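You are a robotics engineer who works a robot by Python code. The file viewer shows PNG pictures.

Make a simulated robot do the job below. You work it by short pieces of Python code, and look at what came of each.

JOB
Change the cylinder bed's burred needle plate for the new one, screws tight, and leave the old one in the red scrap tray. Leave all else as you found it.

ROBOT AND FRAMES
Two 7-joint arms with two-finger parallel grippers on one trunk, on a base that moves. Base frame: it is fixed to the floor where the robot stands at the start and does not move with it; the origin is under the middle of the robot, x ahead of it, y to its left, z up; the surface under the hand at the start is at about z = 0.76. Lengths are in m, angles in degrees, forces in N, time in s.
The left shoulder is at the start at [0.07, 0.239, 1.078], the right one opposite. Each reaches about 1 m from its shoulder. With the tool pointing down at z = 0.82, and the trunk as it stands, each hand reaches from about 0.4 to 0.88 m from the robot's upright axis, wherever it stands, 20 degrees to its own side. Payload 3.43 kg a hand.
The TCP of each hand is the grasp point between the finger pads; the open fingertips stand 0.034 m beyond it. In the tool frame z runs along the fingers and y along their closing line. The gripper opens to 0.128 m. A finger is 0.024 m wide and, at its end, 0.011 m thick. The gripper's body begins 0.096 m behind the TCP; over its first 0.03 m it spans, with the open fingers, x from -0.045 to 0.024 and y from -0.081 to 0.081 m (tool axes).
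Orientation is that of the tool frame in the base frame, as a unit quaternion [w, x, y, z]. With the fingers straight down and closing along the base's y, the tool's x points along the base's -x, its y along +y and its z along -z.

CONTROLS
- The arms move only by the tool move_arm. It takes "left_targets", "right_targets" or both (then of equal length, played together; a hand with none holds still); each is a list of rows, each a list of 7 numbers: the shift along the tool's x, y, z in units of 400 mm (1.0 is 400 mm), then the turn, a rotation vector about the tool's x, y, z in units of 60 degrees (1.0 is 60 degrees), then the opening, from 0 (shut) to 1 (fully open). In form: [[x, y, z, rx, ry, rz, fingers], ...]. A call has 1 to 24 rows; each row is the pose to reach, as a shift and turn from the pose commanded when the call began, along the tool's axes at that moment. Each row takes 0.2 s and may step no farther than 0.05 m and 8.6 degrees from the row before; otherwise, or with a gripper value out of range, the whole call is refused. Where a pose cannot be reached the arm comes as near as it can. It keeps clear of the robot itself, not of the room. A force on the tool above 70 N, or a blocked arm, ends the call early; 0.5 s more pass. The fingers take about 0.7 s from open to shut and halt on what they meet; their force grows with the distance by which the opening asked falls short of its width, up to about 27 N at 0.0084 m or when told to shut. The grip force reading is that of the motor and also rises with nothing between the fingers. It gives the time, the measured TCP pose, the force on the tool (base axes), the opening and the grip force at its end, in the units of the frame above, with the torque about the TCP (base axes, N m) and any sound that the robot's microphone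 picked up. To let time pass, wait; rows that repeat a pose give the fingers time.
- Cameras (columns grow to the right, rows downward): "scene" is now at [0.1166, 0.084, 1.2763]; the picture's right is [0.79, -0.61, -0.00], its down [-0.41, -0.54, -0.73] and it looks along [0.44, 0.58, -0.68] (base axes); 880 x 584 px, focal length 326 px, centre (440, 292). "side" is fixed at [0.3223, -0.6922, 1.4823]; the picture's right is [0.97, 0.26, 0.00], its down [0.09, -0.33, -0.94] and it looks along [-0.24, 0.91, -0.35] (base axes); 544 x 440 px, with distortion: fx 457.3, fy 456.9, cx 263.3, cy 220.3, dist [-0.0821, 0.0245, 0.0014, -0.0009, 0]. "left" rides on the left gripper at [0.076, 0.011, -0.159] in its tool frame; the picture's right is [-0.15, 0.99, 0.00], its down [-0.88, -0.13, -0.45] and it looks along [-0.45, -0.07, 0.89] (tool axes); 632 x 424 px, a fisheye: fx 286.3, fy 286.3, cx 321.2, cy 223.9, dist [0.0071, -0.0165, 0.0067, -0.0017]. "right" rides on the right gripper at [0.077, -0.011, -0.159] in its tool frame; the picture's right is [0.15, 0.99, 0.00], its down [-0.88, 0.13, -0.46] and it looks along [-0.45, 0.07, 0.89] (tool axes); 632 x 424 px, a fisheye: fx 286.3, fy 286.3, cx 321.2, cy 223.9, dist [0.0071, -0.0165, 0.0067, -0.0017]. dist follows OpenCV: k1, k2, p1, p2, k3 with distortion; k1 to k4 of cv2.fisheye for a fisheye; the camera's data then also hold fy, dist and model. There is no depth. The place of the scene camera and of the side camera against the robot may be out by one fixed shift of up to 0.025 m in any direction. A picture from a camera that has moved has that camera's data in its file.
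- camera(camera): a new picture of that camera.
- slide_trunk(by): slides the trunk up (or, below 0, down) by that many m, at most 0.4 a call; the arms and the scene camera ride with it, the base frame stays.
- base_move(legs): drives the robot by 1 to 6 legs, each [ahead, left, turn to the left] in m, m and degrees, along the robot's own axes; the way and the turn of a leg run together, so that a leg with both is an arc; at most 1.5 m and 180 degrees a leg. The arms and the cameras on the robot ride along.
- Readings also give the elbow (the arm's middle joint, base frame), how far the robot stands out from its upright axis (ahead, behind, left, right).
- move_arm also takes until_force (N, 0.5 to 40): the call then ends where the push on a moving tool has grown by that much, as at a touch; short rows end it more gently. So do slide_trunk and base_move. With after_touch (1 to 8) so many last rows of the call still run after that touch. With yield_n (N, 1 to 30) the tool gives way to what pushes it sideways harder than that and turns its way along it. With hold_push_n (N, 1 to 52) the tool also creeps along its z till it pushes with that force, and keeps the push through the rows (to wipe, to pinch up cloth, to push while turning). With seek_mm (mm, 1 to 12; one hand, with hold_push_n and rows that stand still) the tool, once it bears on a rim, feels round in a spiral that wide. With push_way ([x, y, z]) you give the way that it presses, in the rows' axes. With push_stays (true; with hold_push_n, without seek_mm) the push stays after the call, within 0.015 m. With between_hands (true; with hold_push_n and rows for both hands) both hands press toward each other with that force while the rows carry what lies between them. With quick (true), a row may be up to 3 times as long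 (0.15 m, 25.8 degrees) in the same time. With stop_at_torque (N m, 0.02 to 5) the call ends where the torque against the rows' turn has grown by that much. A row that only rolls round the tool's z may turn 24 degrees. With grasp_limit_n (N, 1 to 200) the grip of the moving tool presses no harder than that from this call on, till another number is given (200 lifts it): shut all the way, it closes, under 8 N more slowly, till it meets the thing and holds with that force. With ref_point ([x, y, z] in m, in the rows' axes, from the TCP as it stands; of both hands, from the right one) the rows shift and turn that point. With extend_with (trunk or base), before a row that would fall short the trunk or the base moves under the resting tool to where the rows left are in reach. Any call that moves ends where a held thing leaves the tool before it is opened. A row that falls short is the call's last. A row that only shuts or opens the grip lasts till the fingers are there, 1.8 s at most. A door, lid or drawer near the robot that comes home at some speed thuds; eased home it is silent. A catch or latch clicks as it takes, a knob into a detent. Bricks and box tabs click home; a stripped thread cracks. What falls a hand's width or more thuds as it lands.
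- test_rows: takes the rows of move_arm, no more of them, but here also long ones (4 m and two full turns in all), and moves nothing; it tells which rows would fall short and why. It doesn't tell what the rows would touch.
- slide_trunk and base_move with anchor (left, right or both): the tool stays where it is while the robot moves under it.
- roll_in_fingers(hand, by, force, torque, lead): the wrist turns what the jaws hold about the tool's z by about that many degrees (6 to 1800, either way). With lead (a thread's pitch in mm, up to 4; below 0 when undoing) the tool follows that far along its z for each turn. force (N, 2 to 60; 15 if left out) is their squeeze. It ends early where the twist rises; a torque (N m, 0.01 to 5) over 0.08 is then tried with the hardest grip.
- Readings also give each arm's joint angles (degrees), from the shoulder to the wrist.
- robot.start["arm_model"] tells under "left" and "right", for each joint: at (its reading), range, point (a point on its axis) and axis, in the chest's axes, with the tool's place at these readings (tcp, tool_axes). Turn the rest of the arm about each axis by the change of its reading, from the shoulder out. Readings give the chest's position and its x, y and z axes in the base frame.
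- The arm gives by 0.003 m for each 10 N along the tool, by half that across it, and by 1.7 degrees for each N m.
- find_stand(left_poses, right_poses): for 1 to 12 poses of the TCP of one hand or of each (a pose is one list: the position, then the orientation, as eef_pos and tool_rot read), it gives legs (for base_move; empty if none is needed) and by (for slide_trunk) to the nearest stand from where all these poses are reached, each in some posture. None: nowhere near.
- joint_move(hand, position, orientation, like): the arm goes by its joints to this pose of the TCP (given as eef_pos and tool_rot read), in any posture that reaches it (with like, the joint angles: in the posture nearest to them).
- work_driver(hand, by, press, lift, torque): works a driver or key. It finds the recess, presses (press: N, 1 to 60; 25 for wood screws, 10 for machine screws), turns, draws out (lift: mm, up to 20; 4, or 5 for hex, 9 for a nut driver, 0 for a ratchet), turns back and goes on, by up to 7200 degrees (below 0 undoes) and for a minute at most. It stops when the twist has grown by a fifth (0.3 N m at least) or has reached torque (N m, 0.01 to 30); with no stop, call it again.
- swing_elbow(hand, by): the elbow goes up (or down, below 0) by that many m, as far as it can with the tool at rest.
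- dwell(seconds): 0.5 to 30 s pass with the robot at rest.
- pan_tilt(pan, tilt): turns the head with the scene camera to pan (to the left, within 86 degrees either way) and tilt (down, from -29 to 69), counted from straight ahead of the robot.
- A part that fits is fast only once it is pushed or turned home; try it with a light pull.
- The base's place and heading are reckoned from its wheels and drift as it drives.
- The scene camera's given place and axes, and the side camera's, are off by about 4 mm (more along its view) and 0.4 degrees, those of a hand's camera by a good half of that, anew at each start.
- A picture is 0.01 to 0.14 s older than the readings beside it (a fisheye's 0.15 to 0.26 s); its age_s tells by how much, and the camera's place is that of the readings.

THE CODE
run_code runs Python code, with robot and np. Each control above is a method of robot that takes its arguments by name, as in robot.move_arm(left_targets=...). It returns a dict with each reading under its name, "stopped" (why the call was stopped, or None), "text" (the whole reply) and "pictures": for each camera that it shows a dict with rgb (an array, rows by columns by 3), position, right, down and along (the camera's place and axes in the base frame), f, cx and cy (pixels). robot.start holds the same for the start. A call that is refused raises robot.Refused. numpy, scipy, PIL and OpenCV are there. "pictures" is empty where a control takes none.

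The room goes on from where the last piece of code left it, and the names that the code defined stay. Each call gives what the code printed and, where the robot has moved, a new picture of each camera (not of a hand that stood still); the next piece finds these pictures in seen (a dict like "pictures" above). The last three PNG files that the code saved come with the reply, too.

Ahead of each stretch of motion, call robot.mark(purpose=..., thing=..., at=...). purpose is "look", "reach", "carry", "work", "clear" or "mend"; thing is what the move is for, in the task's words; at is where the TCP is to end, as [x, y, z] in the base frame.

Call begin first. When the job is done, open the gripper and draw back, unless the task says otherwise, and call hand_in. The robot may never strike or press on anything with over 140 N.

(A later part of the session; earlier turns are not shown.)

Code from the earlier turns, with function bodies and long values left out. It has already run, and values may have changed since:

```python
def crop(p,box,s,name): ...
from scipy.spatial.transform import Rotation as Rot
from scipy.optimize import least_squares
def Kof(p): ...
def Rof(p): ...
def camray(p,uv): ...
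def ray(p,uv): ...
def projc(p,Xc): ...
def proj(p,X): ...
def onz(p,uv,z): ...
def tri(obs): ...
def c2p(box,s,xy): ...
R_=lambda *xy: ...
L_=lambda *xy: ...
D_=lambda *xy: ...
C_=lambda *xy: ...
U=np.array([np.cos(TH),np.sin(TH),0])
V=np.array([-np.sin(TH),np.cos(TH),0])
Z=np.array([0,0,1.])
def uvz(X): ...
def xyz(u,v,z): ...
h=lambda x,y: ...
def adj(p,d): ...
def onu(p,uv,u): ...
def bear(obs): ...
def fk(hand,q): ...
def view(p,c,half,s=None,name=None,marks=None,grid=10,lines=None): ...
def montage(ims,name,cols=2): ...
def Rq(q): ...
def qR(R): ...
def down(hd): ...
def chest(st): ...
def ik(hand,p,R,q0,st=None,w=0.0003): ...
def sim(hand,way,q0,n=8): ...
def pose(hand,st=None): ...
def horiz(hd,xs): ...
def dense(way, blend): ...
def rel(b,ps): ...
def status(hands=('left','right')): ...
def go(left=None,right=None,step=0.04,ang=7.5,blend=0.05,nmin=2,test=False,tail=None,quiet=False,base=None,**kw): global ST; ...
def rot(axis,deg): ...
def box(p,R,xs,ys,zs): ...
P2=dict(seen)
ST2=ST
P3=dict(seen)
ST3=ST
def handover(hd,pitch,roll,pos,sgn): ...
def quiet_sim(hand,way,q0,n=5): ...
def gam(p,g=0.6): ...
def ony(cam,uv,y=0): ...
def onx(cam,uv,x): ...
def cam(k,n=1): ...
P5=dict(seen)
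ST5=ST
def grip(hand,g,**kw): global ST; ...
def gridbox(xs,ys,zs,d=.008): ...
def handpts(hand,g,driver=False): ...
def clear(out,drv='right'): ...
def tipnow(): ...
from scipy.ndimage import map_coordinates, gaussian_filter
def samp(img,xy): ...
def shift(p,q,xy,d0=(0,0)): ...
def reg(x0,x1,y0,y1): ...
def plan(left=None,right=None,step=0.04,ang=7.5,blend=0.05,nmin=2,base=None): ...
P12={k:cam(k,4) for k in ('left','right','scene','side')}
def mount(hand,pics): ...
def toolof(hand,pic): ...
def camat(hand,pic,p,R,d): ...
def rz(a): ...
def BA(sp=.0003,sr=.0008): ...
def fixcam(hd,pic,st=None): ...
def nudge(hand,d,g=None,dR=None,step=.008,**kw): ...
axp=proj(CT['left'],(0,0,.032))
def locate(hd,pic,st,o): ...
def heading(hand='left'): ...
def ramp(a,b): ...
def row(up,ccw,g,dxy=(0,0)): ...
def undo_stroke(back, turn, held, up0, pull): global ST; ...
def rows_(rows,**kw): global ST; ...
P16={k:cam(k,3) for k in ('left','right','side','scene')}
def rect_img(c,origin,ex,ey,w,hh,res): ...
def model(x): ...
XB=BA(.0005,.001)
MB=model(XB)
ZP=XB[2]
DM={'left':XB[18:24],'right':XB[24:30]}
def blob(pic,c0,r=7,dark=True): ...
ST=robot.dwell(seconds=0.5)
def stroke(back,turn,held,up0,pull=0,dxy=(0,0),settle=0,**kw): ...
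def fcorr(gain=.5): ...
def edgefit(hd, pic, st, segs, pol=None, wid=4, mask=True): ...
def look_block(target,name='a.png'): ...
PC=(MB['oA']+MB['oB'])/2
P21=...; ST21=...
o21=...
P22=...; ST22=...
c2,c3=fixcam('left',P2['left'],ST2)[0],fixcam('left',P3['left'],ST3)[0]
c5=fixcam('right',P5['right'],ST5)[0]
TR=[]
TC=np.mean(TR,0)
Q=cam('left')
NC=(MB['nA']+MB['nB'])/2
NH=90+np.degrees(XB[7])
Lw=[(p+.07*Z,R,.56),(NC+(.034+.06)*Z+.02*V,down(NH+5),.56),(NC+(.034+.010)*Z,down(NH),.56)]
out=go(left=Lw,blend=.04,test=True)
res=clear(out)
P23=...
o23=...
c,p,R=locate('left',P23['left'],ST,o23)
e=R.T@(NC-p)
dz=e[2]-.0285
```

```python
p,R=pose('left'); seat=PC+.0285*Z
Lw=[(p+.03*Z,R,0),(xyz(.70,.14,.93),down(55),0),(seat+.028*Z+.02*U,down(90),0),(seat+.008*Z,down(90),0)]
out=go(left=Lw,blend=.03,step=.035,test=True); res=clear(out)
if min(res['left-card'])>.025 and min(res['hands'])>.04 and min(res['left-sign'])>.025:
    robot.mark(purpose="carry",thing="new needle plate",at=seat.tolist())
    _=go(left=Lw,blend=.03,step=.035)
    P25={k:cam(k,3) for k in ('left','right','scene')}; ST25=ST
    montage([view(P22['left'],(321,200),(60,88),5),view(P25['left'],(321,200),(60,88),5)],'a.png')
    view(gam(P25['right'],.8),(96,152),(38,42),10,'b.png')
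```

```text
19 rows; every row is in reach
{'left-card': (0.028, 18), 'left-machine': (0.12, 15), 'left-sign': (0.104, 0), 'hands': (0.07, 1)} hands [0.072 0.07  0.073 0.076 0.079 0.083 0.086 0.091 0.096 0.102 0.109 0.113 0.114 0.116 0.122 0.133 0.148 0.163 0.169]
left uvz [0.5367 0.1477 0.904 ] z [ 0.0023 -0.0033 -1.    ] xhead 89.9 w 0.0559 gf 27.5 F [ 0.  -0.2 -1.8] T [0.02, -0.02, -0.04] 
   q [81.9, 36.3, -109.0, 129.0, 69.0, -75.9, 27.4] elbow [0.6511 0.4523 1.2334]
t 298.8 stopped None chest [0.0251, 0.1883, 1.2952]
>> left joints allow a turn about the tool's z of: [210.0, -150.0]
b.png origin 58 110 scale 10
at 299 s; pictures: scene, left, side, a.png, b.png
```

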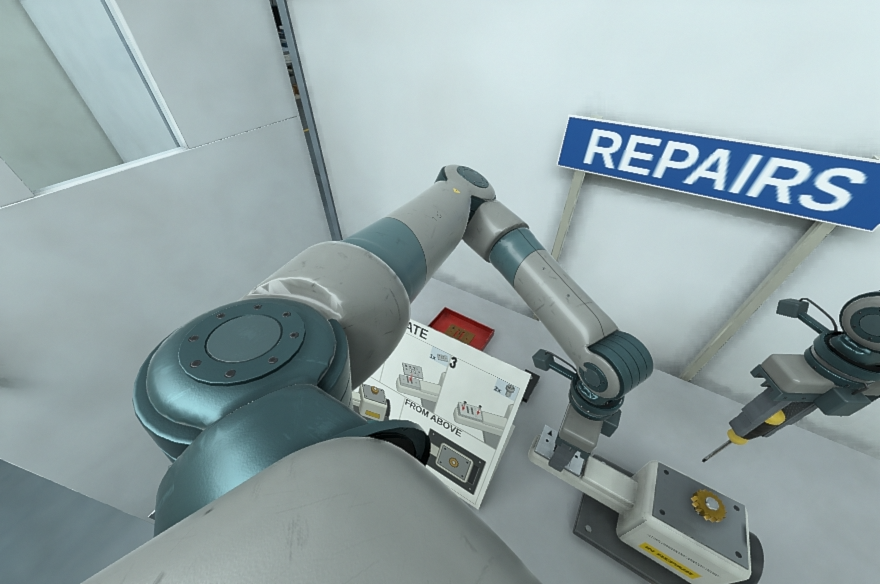

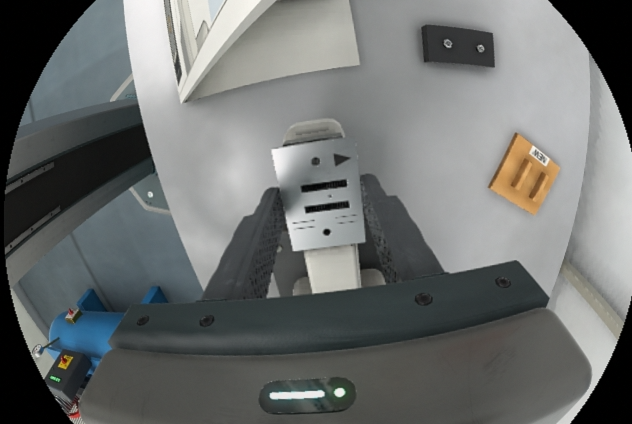

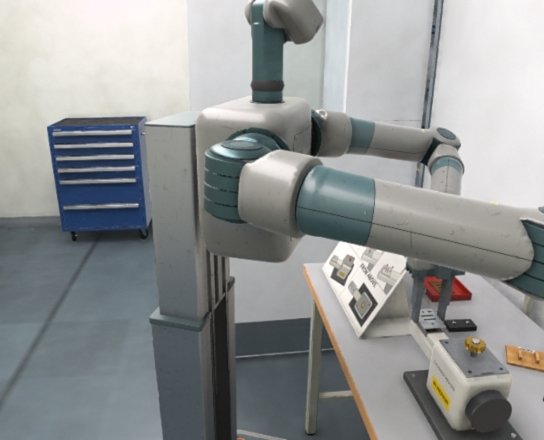

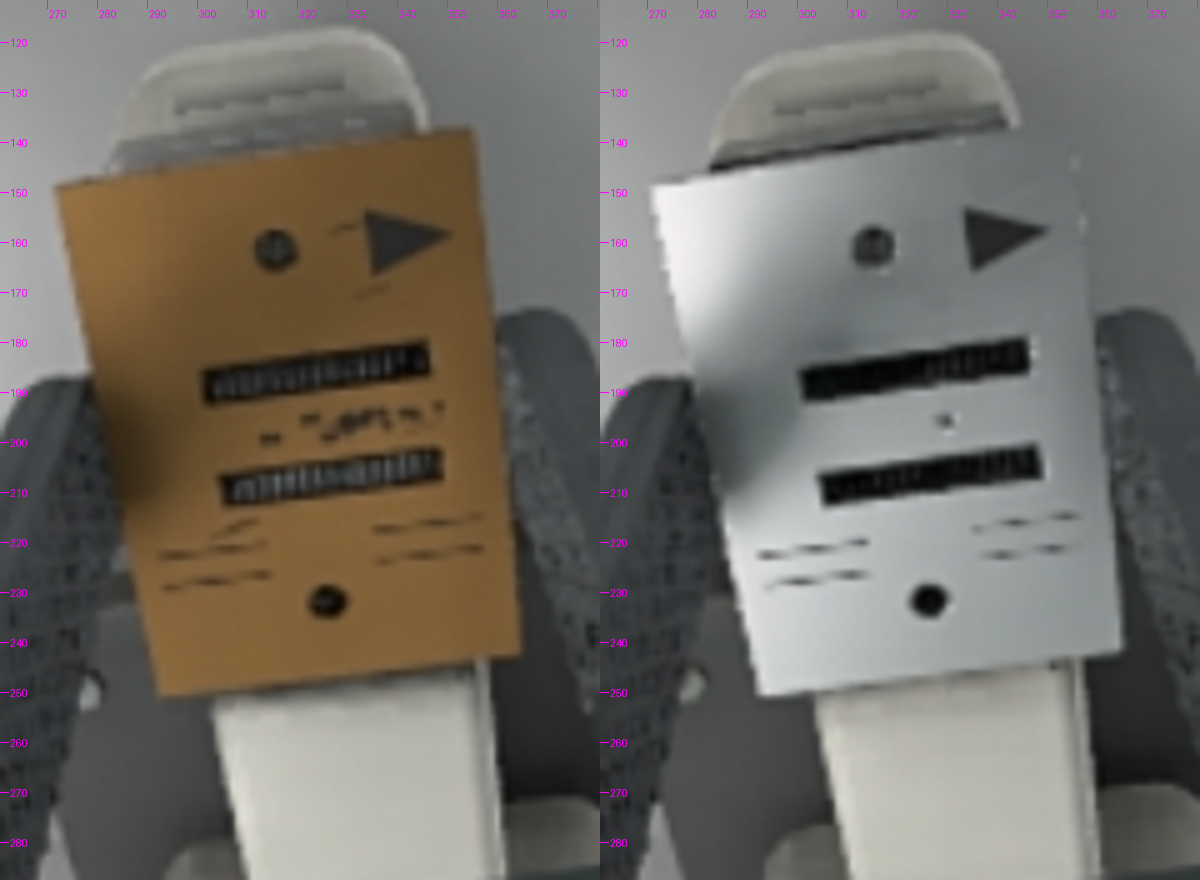

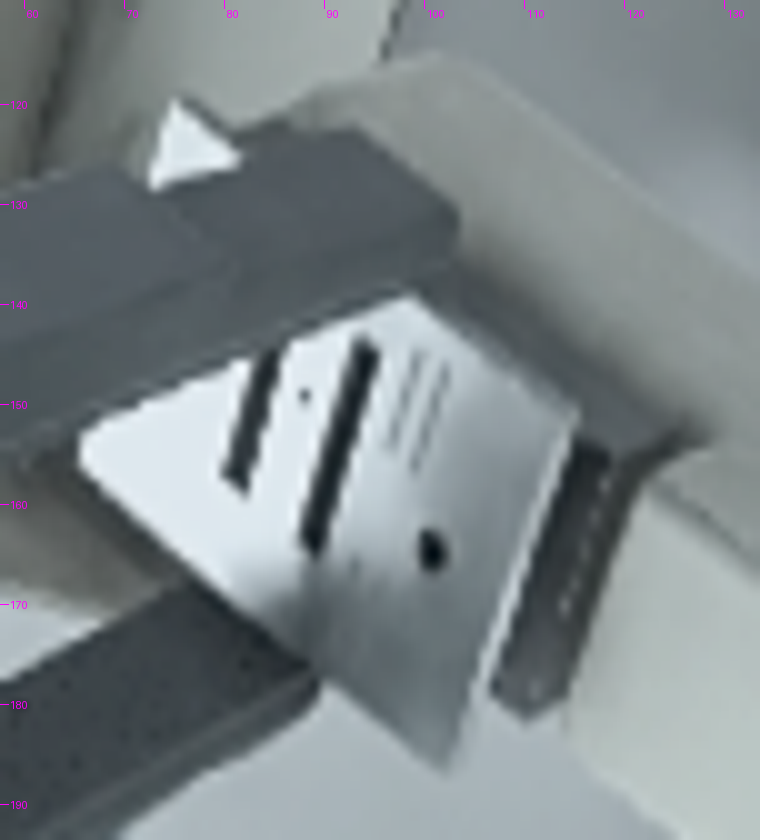

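```python
def hp(pic,s=.8): g=pic['rgb'].astype(float).mean(2); return gaussian_filter(g,s)-gaussian_filter(g,s*3.5)
def relpose(ref,pR_,patches,pic,st,hd='left'):
    cr=camat(hd,ref,*pR_,DM[hd]); _,p,R=fixcam(hd,pic,st); e=np.zeros(6)
    for s in (2.2,1.3,.8):
        I,J=hp(ref,s),hp(pic,s); D=[]
        for (x0,x1,y0,y1),z in patches:
            xy=reg(x0,x1,y0,y1); a=I[xy[:,1].astype(int),xy[:,0].astype(int)]; a=a-a.mean(); D.append((onz(cr,xy,z),a/np.linalg.norm(a)))
        def f(e):
            c=camat(hd,pic,p+e[:3],Rot.from_rotvec(e[3:]).as_matrix()@R,DM[hd]); r=[]
            for X,a in D:
                uv=proj(c,X); b=map_coordinates(J,[uv[:,1],uv[:,0]],order=1,mode='nearest'); b=b-b.mean(); r.append((b/np.linalg.norm(b)-a)*8)
            return np.concatenate(r+[e[:3]/.0015,e[3:]/.003])
        r=least_squares(f,e,x_scale=.001,diff_step=None,jac=lambda e:np.array([(f(e+d)-f(e-d))/2e-4 for d in np.eye(6)*1e-4]).T,max_nfev=25); e=r.x
    p=p+e[:3]; R=Rot.from_rotvec(e[3:]).as_matrix()@R; k=np.cumsum([0]+[len(a) for _,a in D])
    print('corr',uvz(e[:3]),'ncc',[round(1-np.sum(r.fun[a:b]**2)/128,2) for a,b in zip(k[:-1],k[1:])]); return p,R
o22={'o-+':(271.4,149.4),'o++':(355.3,137.6),'o+-':(365.1,242.3),'o--':(292.3,251.1),'oA':(315.8,161.6),'oB':(326.1,231.8)}
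_,p22,R22=locate('left',P22['left'],ST22,o22)
PAT=[((281,348,113,131),.842),((297,316,256,286),.862),((350,366,249,268),.855),((420,503,18,72),.773),((335,372,40,76),.762),((176,215,85,108),.762),((486,503,172,200),.765),((140,168,182,218),.3)]
p_,R_m=relpose(P22['left'],(p22,R22),PAT,P21['left'],ST21); c=camat('left',P21['left'],p_,R_m,DM['left']); print('old plate holes in P21',uvz(onz(c,[o21['oA'],o21['oB']],ZP)))
def plate_err(Q):
    p,R=relpose(P22['left'],(p22,R22),PAT,Q,ST); c=camat('left',Q,p,R,DM['left']); zt=(p+R[:,2]*(R22.T@(PC-p22))[2])[2]
    hs=onz(c,[blob(Q,(315.4,161.1)),blob(Q,(326.4,231.8))],zt); d=PC-hs.mean(0); v=hs[0]-hs[1]
    print('plate->seat',uvz(d),'yaw %.2f'%np.degrees(np.arctan2(-v@U,v@V)),'tilt vs old',np.degrees(uvz(Rot.from_matrix(R@R22.T).as_rotvec())).round(2),'z',uvz(R[:,2])); return R.T@d,np.degrees(np.arctan2(-v@U,v@V))
e,yw=plate_err(P25['left']); print(e)
```

```text
tips [0.5371 0.1462 0.8627] corr [-0.0004 -0.0006 -0.0001] rms 0.55
corr [ 0.0027 -0.0008 -0.0004] ncc [np.float64(0.93), np.float64(0.96), np.float64(0.97), np.float64(0.94), np.float64(0.99), np.float64(0.94), np.float64(0.97), np.float64(0.75)]
old plate holes in P21 [[0.5372 0.1732 0.8684]
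 [0.5369 0.1191 0.8684]]
corr [ 0.0012  0.0006 -0.0007] ncc [np.float64(0.96), np.float64(0.97), np.float64(0.96), np.float64(0.96), np.float64(0.99), np.float64(0.88), np.float64(0.97), np.float64(0.92)]
plate->seat [-0.0006 -0.0019 -0.0067] yaw 0.05 tilt vs old [-0.17 -0.01 -0.27] z [ 0.0006 -0.0021 -1.    ]
[-0.0019 -0.0006  0.0067]
at 299 s; pictures: none, as the robot has not moved
```

```python
rows_([row(-.0008*i,0,0,(-.0017,-.0005)) for i in range(0,11)],until_force=3)
P26={k:cam(k,3) for k in ('left','right')}; e,yw=plate_err(P26['left']); print(e)
montage([view(P22['left'],(321,195),(56,70),6),view(P26['left'],(321,195),(56,70),6)],'a.png')
montage([view(gam(x['right'],.8),(96,160),(34,32),10) for x in (P21,P26)],'b.png')
```

```text
tcp [0.5365 0.1455 0.8976] hd 90 w 0.0559 gf 26.8 F [ 0.3  0.4 -1.1] T [0.02, 0.07, -0.02] elb z 1.2315 stopped in row 11 (left hand): the force on the tool changed by as much as was asked; the commanded pose now lies on the row's line, as far along as the tool got t 301.8 ["stopped in row 11 (left hand): the force on the tool changed by as much as was asked; the commanded pose now lies on the row's line, as far along as the tool got"]
corr [-0.      0.0001 -0.0008] ncc [np.float64(0.96), np.float64(0.99), np.float64(0.98), np.float64(0.96), np.float64(0.99), np.float64(0.99), np.float64(0.97), np.float64(0.99)]
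plate->seat [0.001  0.0003 0.0003] yaw 0.18 tilt vs old [-0.15  0.04 -0.29] z [-0.0002 -0.0017 -1.    ]
[ 0.0003  0.001  -0.0003]
at 302 s; pictures: scene, left, side, a.png, b.png
```

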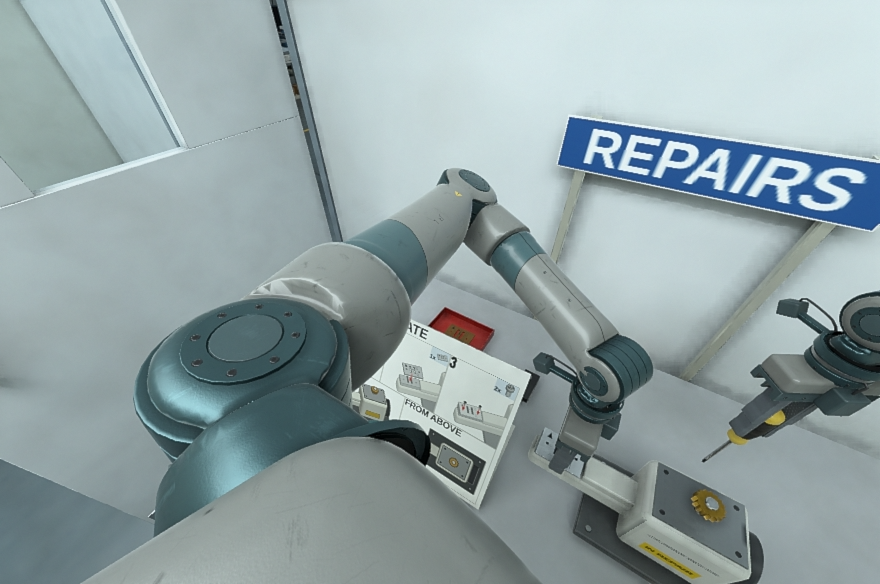

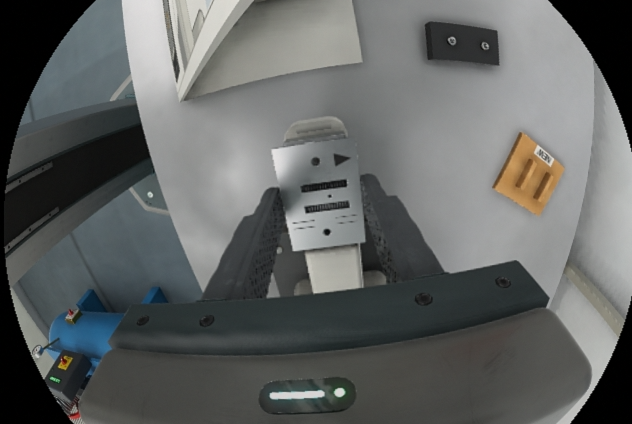

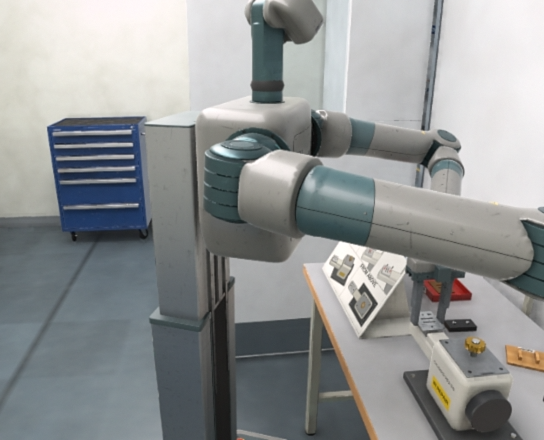

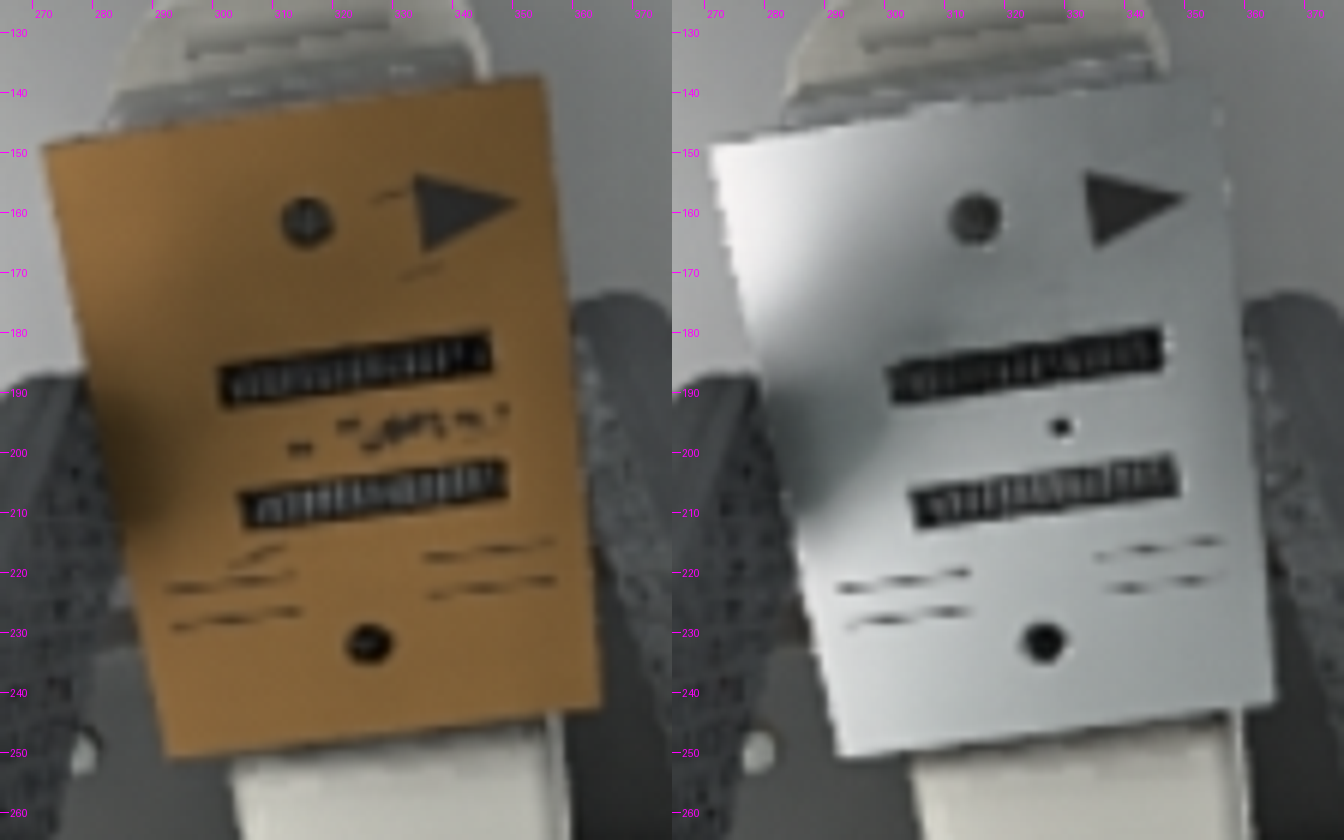

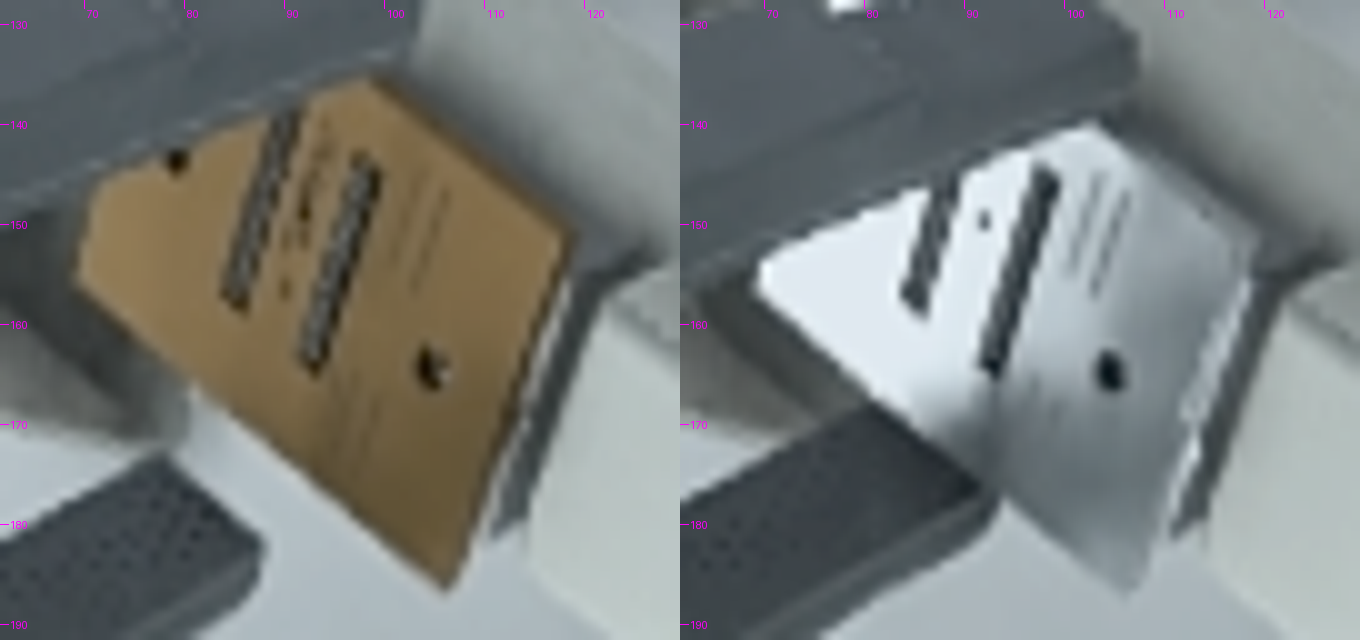

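```python
rows_([row(-.0002,0,0,(.0002,.0009))]*3)
P27={k:cam(k,3) for k in ('left','right')}; e,yw=plate_err(P27['left']); print(e)
montage([view(P22['left'],(321,195),(56,70),6),view(P27['left'],(321,195),(56,70),6)],'a.png')
```

```text
tcp [0.5366 0.1453 0.8976] hd 90 w 0.0559 gf 26.3 F [-0.4  0.1 -0.3] T [0.04, 0.04, 0.03] elb z 1.2315 None t 302.5 []
corr [-0.      0.     -0.0008] ncc [np.float64(0.96), np.float64(0.99), np.float64(0.98), np.float64(0.97), np.float64(0.99), np.float64(0.97), np.float64(0.96), np.float64(0.99)]
plate->seat [0.0009 0.0005 0.0002] yaw 0.24 tilt vs old [-0.19 -0.01 -0.28] z [ 0.0005 -0.0025 -1.    ]
[ 0.0005  0.0009 -0.0002]
at 303 s; pictures: scene, side, a.png
```

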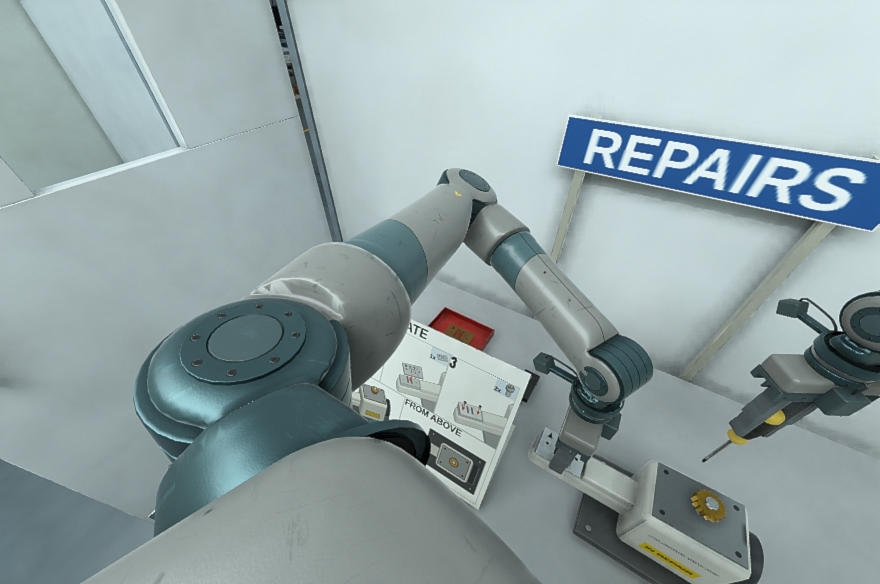

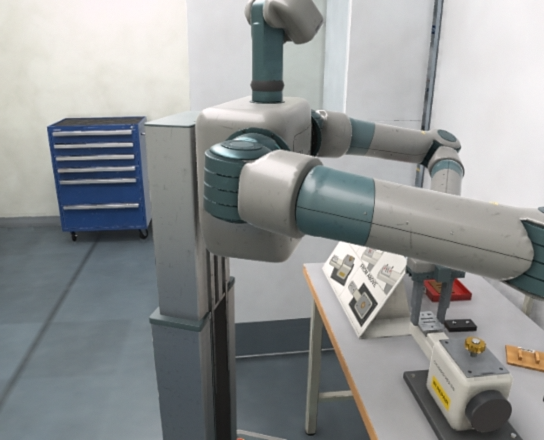

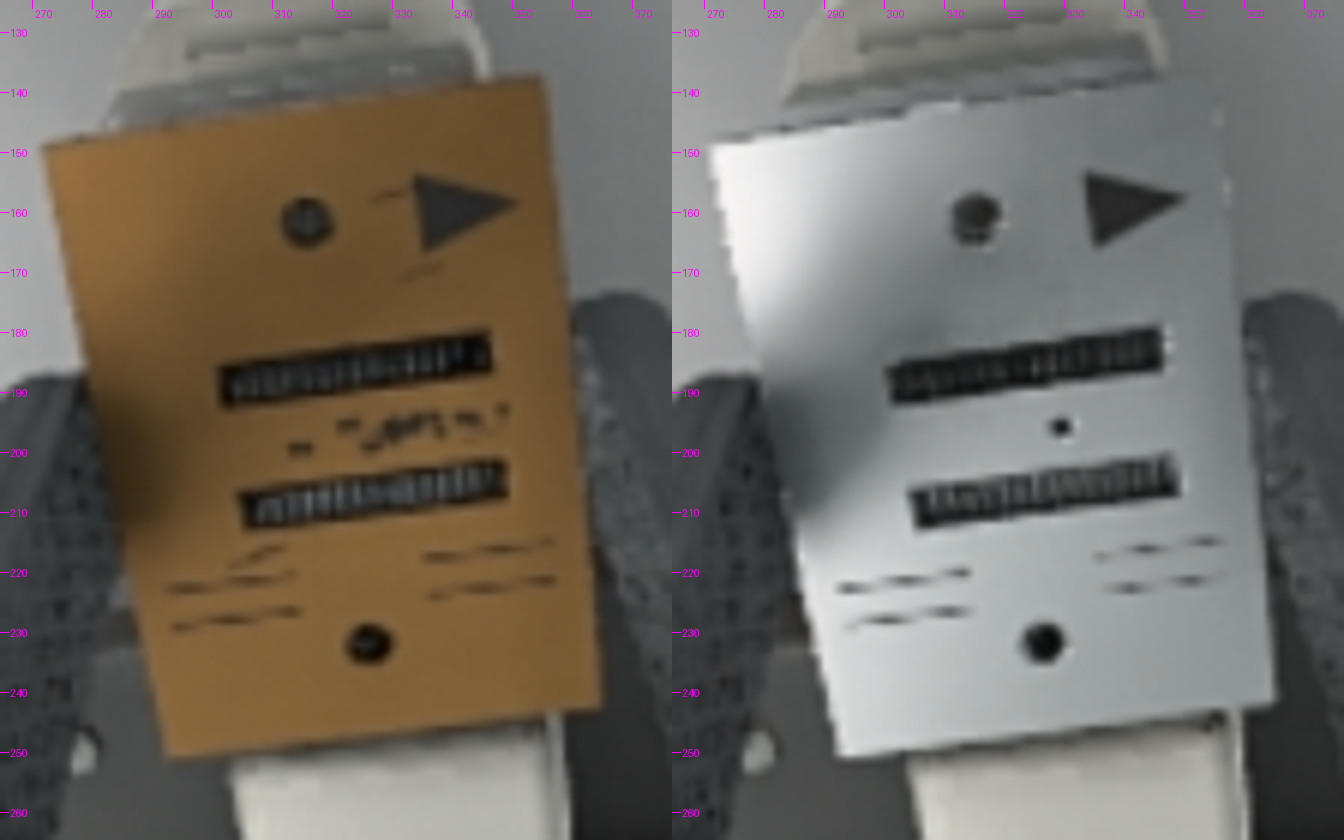

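```python
def rcheck(Q,ref=P16):
    s=shift(ref['right'],Q,np.vstack([reg(120,130,148,162),reg(116,124,163,180)])); b=blob(Q,(104.7,164.3),r=5); b0=blob(ref['right'],(104.7,164.3),r=5)
    c=fixcam('right',ref['right'])[0]; print('bed shift',s,'hole',b-s-b0,'-> mm',uvz(onz(c,b-s,ZP)-onz(c,b0,ZP))*1000)
for x in (P21,P26,P27): rcheck(x['right'])
def topview(pic,p,R,z=None,g=.6): return rect_img(camat('left',gam(pic,g),p,R,DM['left']),PC-.035*U+.06*V,U,-V,.07,.125,.00014)
p,R=relpose(P22['left'],(p22,R22),PAT,P27['left'],ST)
montage([topview(P22['left'],p22,R22),topview(P27['left'],p,R)],'a.png')
```

```text
bed shift [-0.1022  0.1306] hole [-0.0304  0.5477] -> mm [-0.7081 -0.2235  0.    ]
bed shift [-0.038  0.066] hole [0.1449 0.911 ] -> mm [-0.983  -0.6743  0.    ]
bed shift [0.0656 0.0996] hole [0.3327 0.9977] -> mm [-0.9028 -1.0078  0.    ]
corr [-0.      0.     -0.0008] ncc [np.float64(0.96), np.float64(0.99), np.float64(0.98), np.float64(0.97), np.float64(0.99), np.float64(0.97), np.float64(0.96), np.float64(0.99)]
at 303 s; pictures: a.png
```

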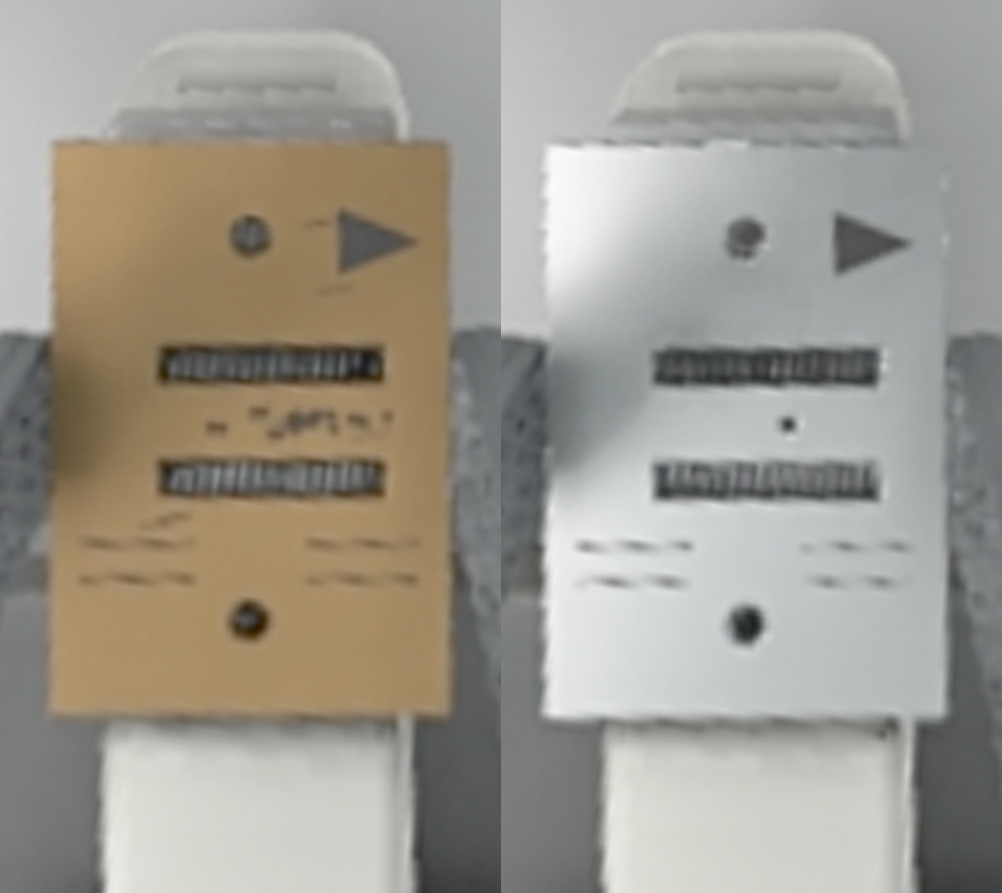

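```python
s=shift(P12['right'],P21['right'],np.vstack([reg(120,130,148,162),reg(116,124,163,180)])); s2=shift(P12['right'],P21['right'],np.vstack([reg(81,90,146,158),reg(66,74,150,160),reg(100,109,179,188)]))
c=fixcam('right',P12['right'])[0]; print('old plate moved',uvz(onz(c,np.array([88,155])+s2-s,ZP)-onz(c,(88,155),ZP))*1000)
rows_([row(0,0,0,(.0005,.0010))]*3)
P28={k:cam(k,3) for k in ('left','right')}; e,yw=plate_err(P28['left']); print(e); rcheck(P28['right'])
montage([view(gam(P22['left']),(321,195),(56,70),6),view(gam(P28['left']),(321,195),(56,70),6)],'a.png')
```

```text
old plate moved [-0.5968  0.0451  0.    ]
tcp [0.5365 0.146  0.8977] hd 90 w 0.0559 gf 26.9 F [-0.4 -0.5  0.2] T [0.05, 0.02, 0.0] elb z 1.2297 None t 303.3 []
corr [-0.      0.0005 -0.0009] ncc [np.float64(0.99), np.float64(0.99), np.float64(0.98), np.float64(0.96), np.float64(0.99), np.float64(0.99), np.float64(0.97), np.float64(0.99)]
plate->seat [ 0.0002 -0.0003  0.0002] yaw 0.13 tilt vs old [-0.21 -0.01 -0.28] z [ 0.0006 -0.0028 -1.    ]
[-0.0003  0.0002 -0.0002]
bed shift [0.0174 0.0615] hole [-0.1037  0.5057] -> mm [-0.7292 -0.0891  0.    ]
at 303 s; pictures: scene, side, a.png
```

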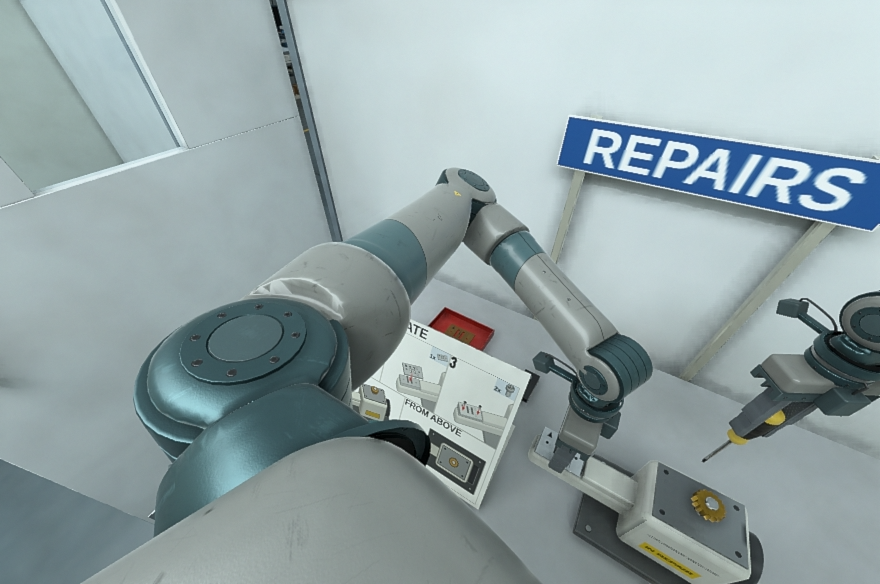

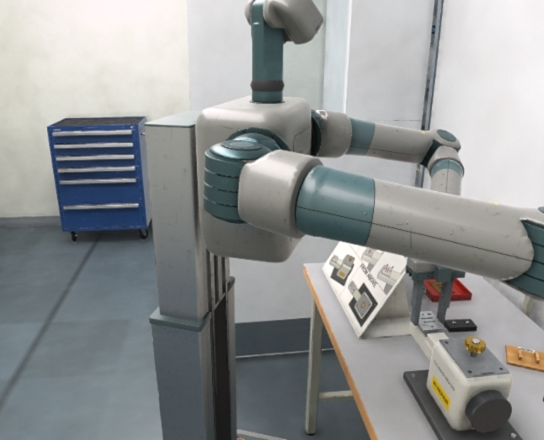

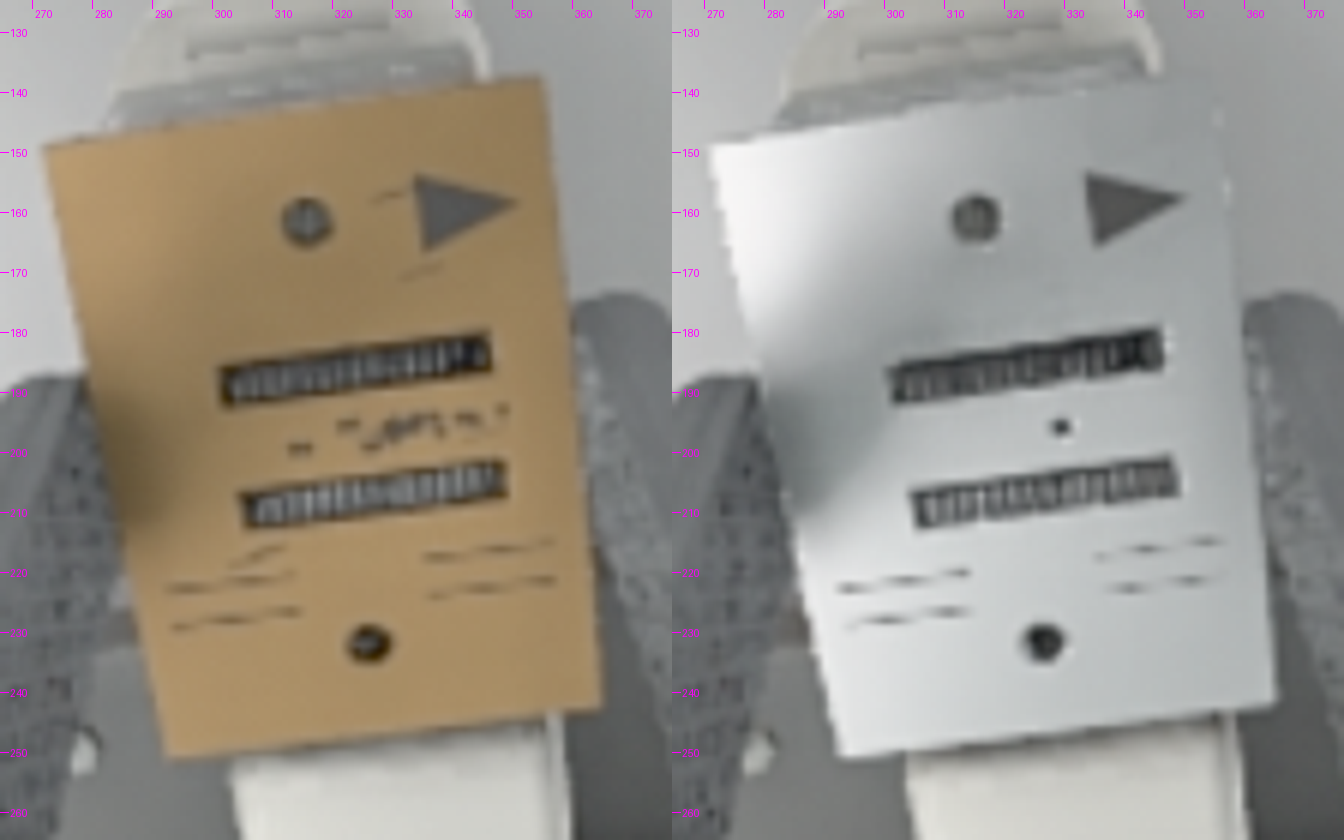

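```python
rows_([row(0,0,0,(-.0001,.0007))]*3)
P29={k:cam(k,3) for k in ('left','right')}; e,yw=plate_err(P29['left']); print(e); rcheck(P29['right'])
montage([view(gam(x['left']),(321,195),(34,48),9) for x in (P28,P29)],'a.png')
```

```text
tcp [0.5368 0.1459 0.8977] hd 90 w 0.0559 gf 26.7 F [-0.2  0.4 -0.2] T [0.03, 0.04, -0.01] elb z 1.2297 None t 303.9 []
corr [ 0.0006  0.0004 -0.0011] ncc [np.float64(0.96), np.float64(0.98), np.float64(0.98), np.float64(0.97), np.float64(0.99), np.float64(0.97), np.float64(0.97), np.float64(0.98)]
plate->seat [-0.0004 -0.0001  0.0004] yaw 0.40 tilt vs old [-0.19 -0.07 -0.26] z [ 0.0016 -0.0024 -1.    ]
[-0.0001 -0.0004 -0.0004]
bed shift [0.0235 0.048 ] hole [ 0.302  -0.2397] -> mm [ 0.5966 -0.3488  0.    ]
at 304 s; pictures: scene, side, a.png
```

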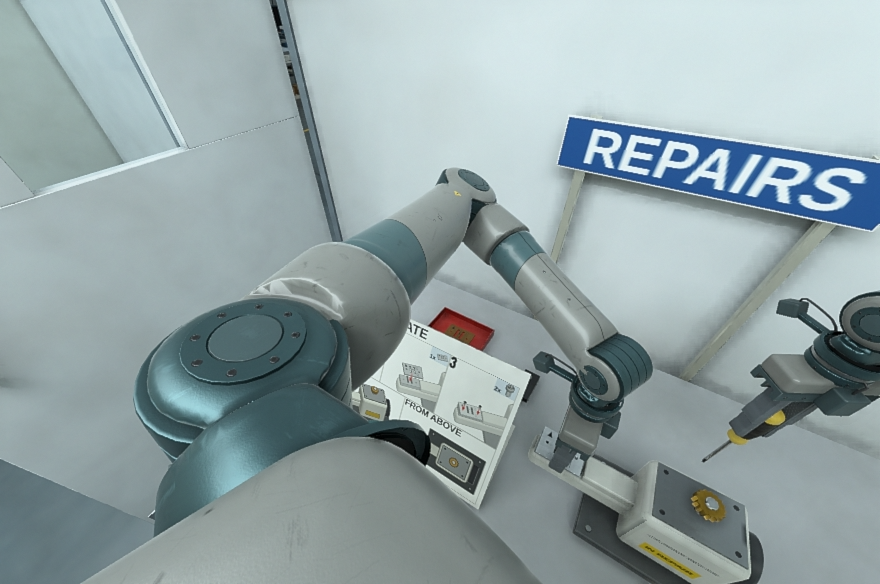

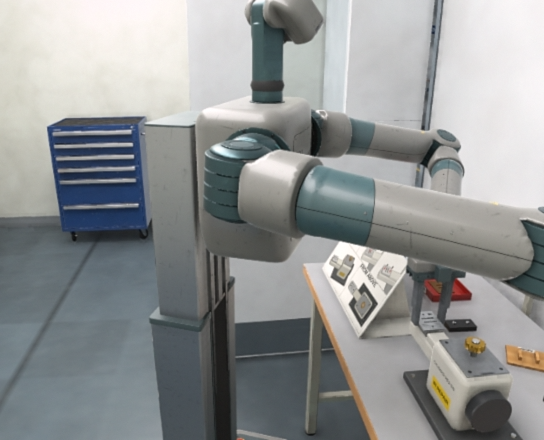

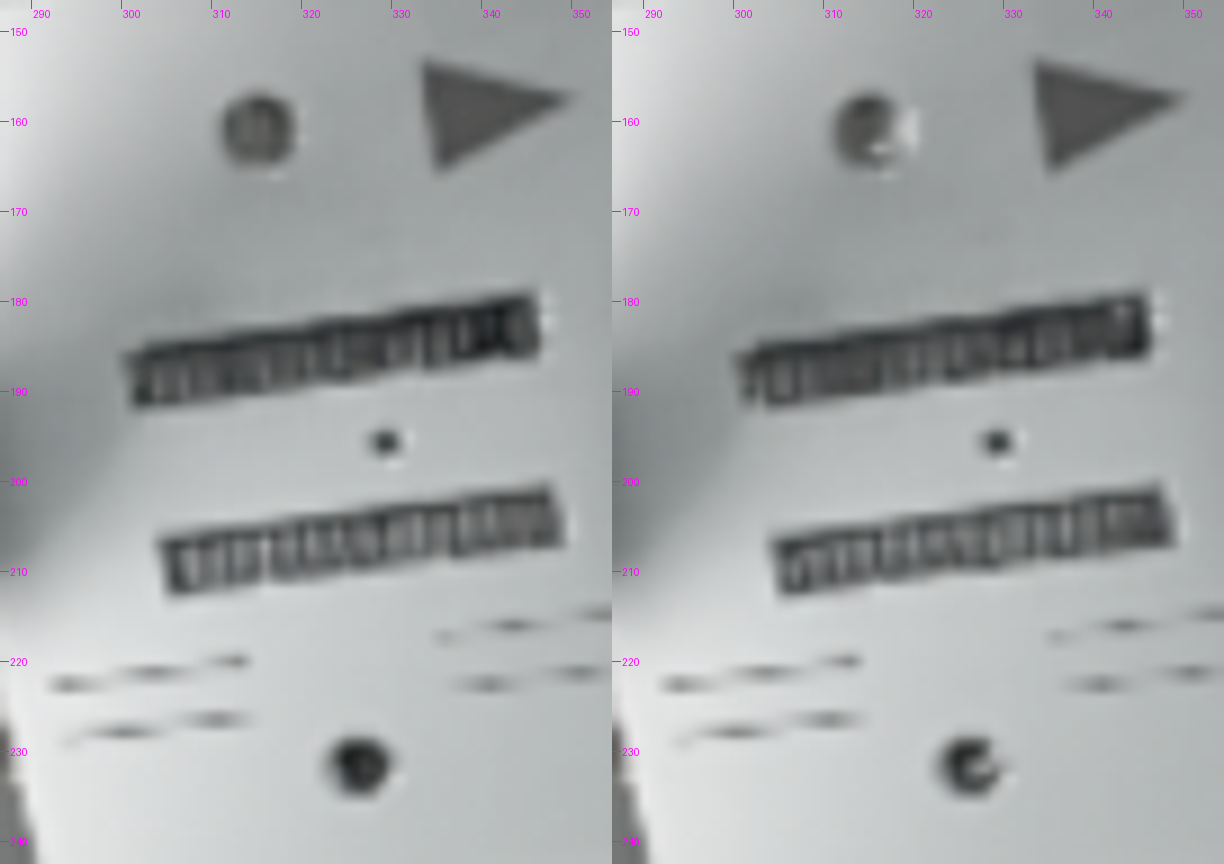

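```python
robot.mark(purpose="clear",thing="new needle plate",at=(seat+.03*Z).tolist())
rows_([row(0,0,.54)])
P30={k:cam(k,3) for k in ('left','right')}; ST30=ST; e,yw=plate_err(P30['left'])
view(gam(P30['left']),(321,195),(56,66),7,'b.png')
p,R=pose('left')
Lw=[(p+.03*Z,R,.54),(xyz(.675,.155,.925),down(90),.3),(MB['h1']+(.034+.04)*Z,down(90),.15),(MB['h1']+(.034+.009)*Z,down(90),.15)]
out=plan(left=Lw,blend=.03,step=.035)[0]; res=clear(out); print(np.array([np.r_[uvz(x[0]),x[2]] for x in out['left'][:4]]))
if min(res['left-card'])>.02 and abs(uvz(out['left'][0][0]-p)[0])<.002:
    robot.mark(purpose="reach",thing="needle plate screw",at=(MB['h1']+.035*Z).tolist())
    _=go(left=Lw,blend=.03,step=.035); e=look_block('h1')
```

```text
tcp [0.537  0.146  0.8979] hd 90 w 0.0699 gf 0.1 F [-0.2  0.4 -0.2] T [0.01, -0.01, 0.01] elb z 1.2297 None t 304.7 []
corr [ 0.0007 -0.0001 -0.0012] ncc [np.float64(0.95), np.float64(0.99), np.float64(0.98), np.float64(0.96), np.float64(0.99), np.float64(0.96), np.float64(0.97), np.float64(0.97)]
plate->seat [-0.0005 -0.0003  0.0003] yaw 0.25 tilt vs old [-0.22 -0.02 -0.27] z [ 0.0007 -0.0029 -1.    ]
b.png origin 265 129 scale 7
{'left-card': (0.035, 0), 'left-machine': (0.122, 0), 'left-sign': (0.186, 10), 'hands': (0.134, 4)} hands [0.168 0.156 0.144 0.137 0.134 0.152 0.178 0.204 0.229 0.239 0.239]
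[[0.537  0.146  0.9126 0.54  ]
 [0.5587 0.1474 0.9271 0.5022]
 [0.591  0.1495 0.9268 0.4461]
 [0.6232 0.1516 0.9261 0.39  ]]
left uvz [0.6821 0.2629 0.8174] z [-0.001  -0.0056 -1.    ] xhead 90.4 w 0.0181 gf 0.1 F [-0.3  0.6  0.4] T [0.01, -0.02, 0.02] 
   q [77.6, 50.4, -112.0, 107.3, 71.1, -62.6, -5.4] elbow [0.6126 0.554  1.2204]
t 307.7 stopped None chest [0.0258, 0.189, 1.2931]
>> left joints allow a turn about the tool's z of: [170.0, -180.0]
tips [0.6828 0.2625 0.7836] corr [ 0.0007 -0.     -0.0005] n 35 rms px 0.18
hole in tool [-0.0023 -0.0014  0.0428]
a.png origin 284 154 scale 9
at 308 s; pictures: scene, left, side, b.png, a.png
```

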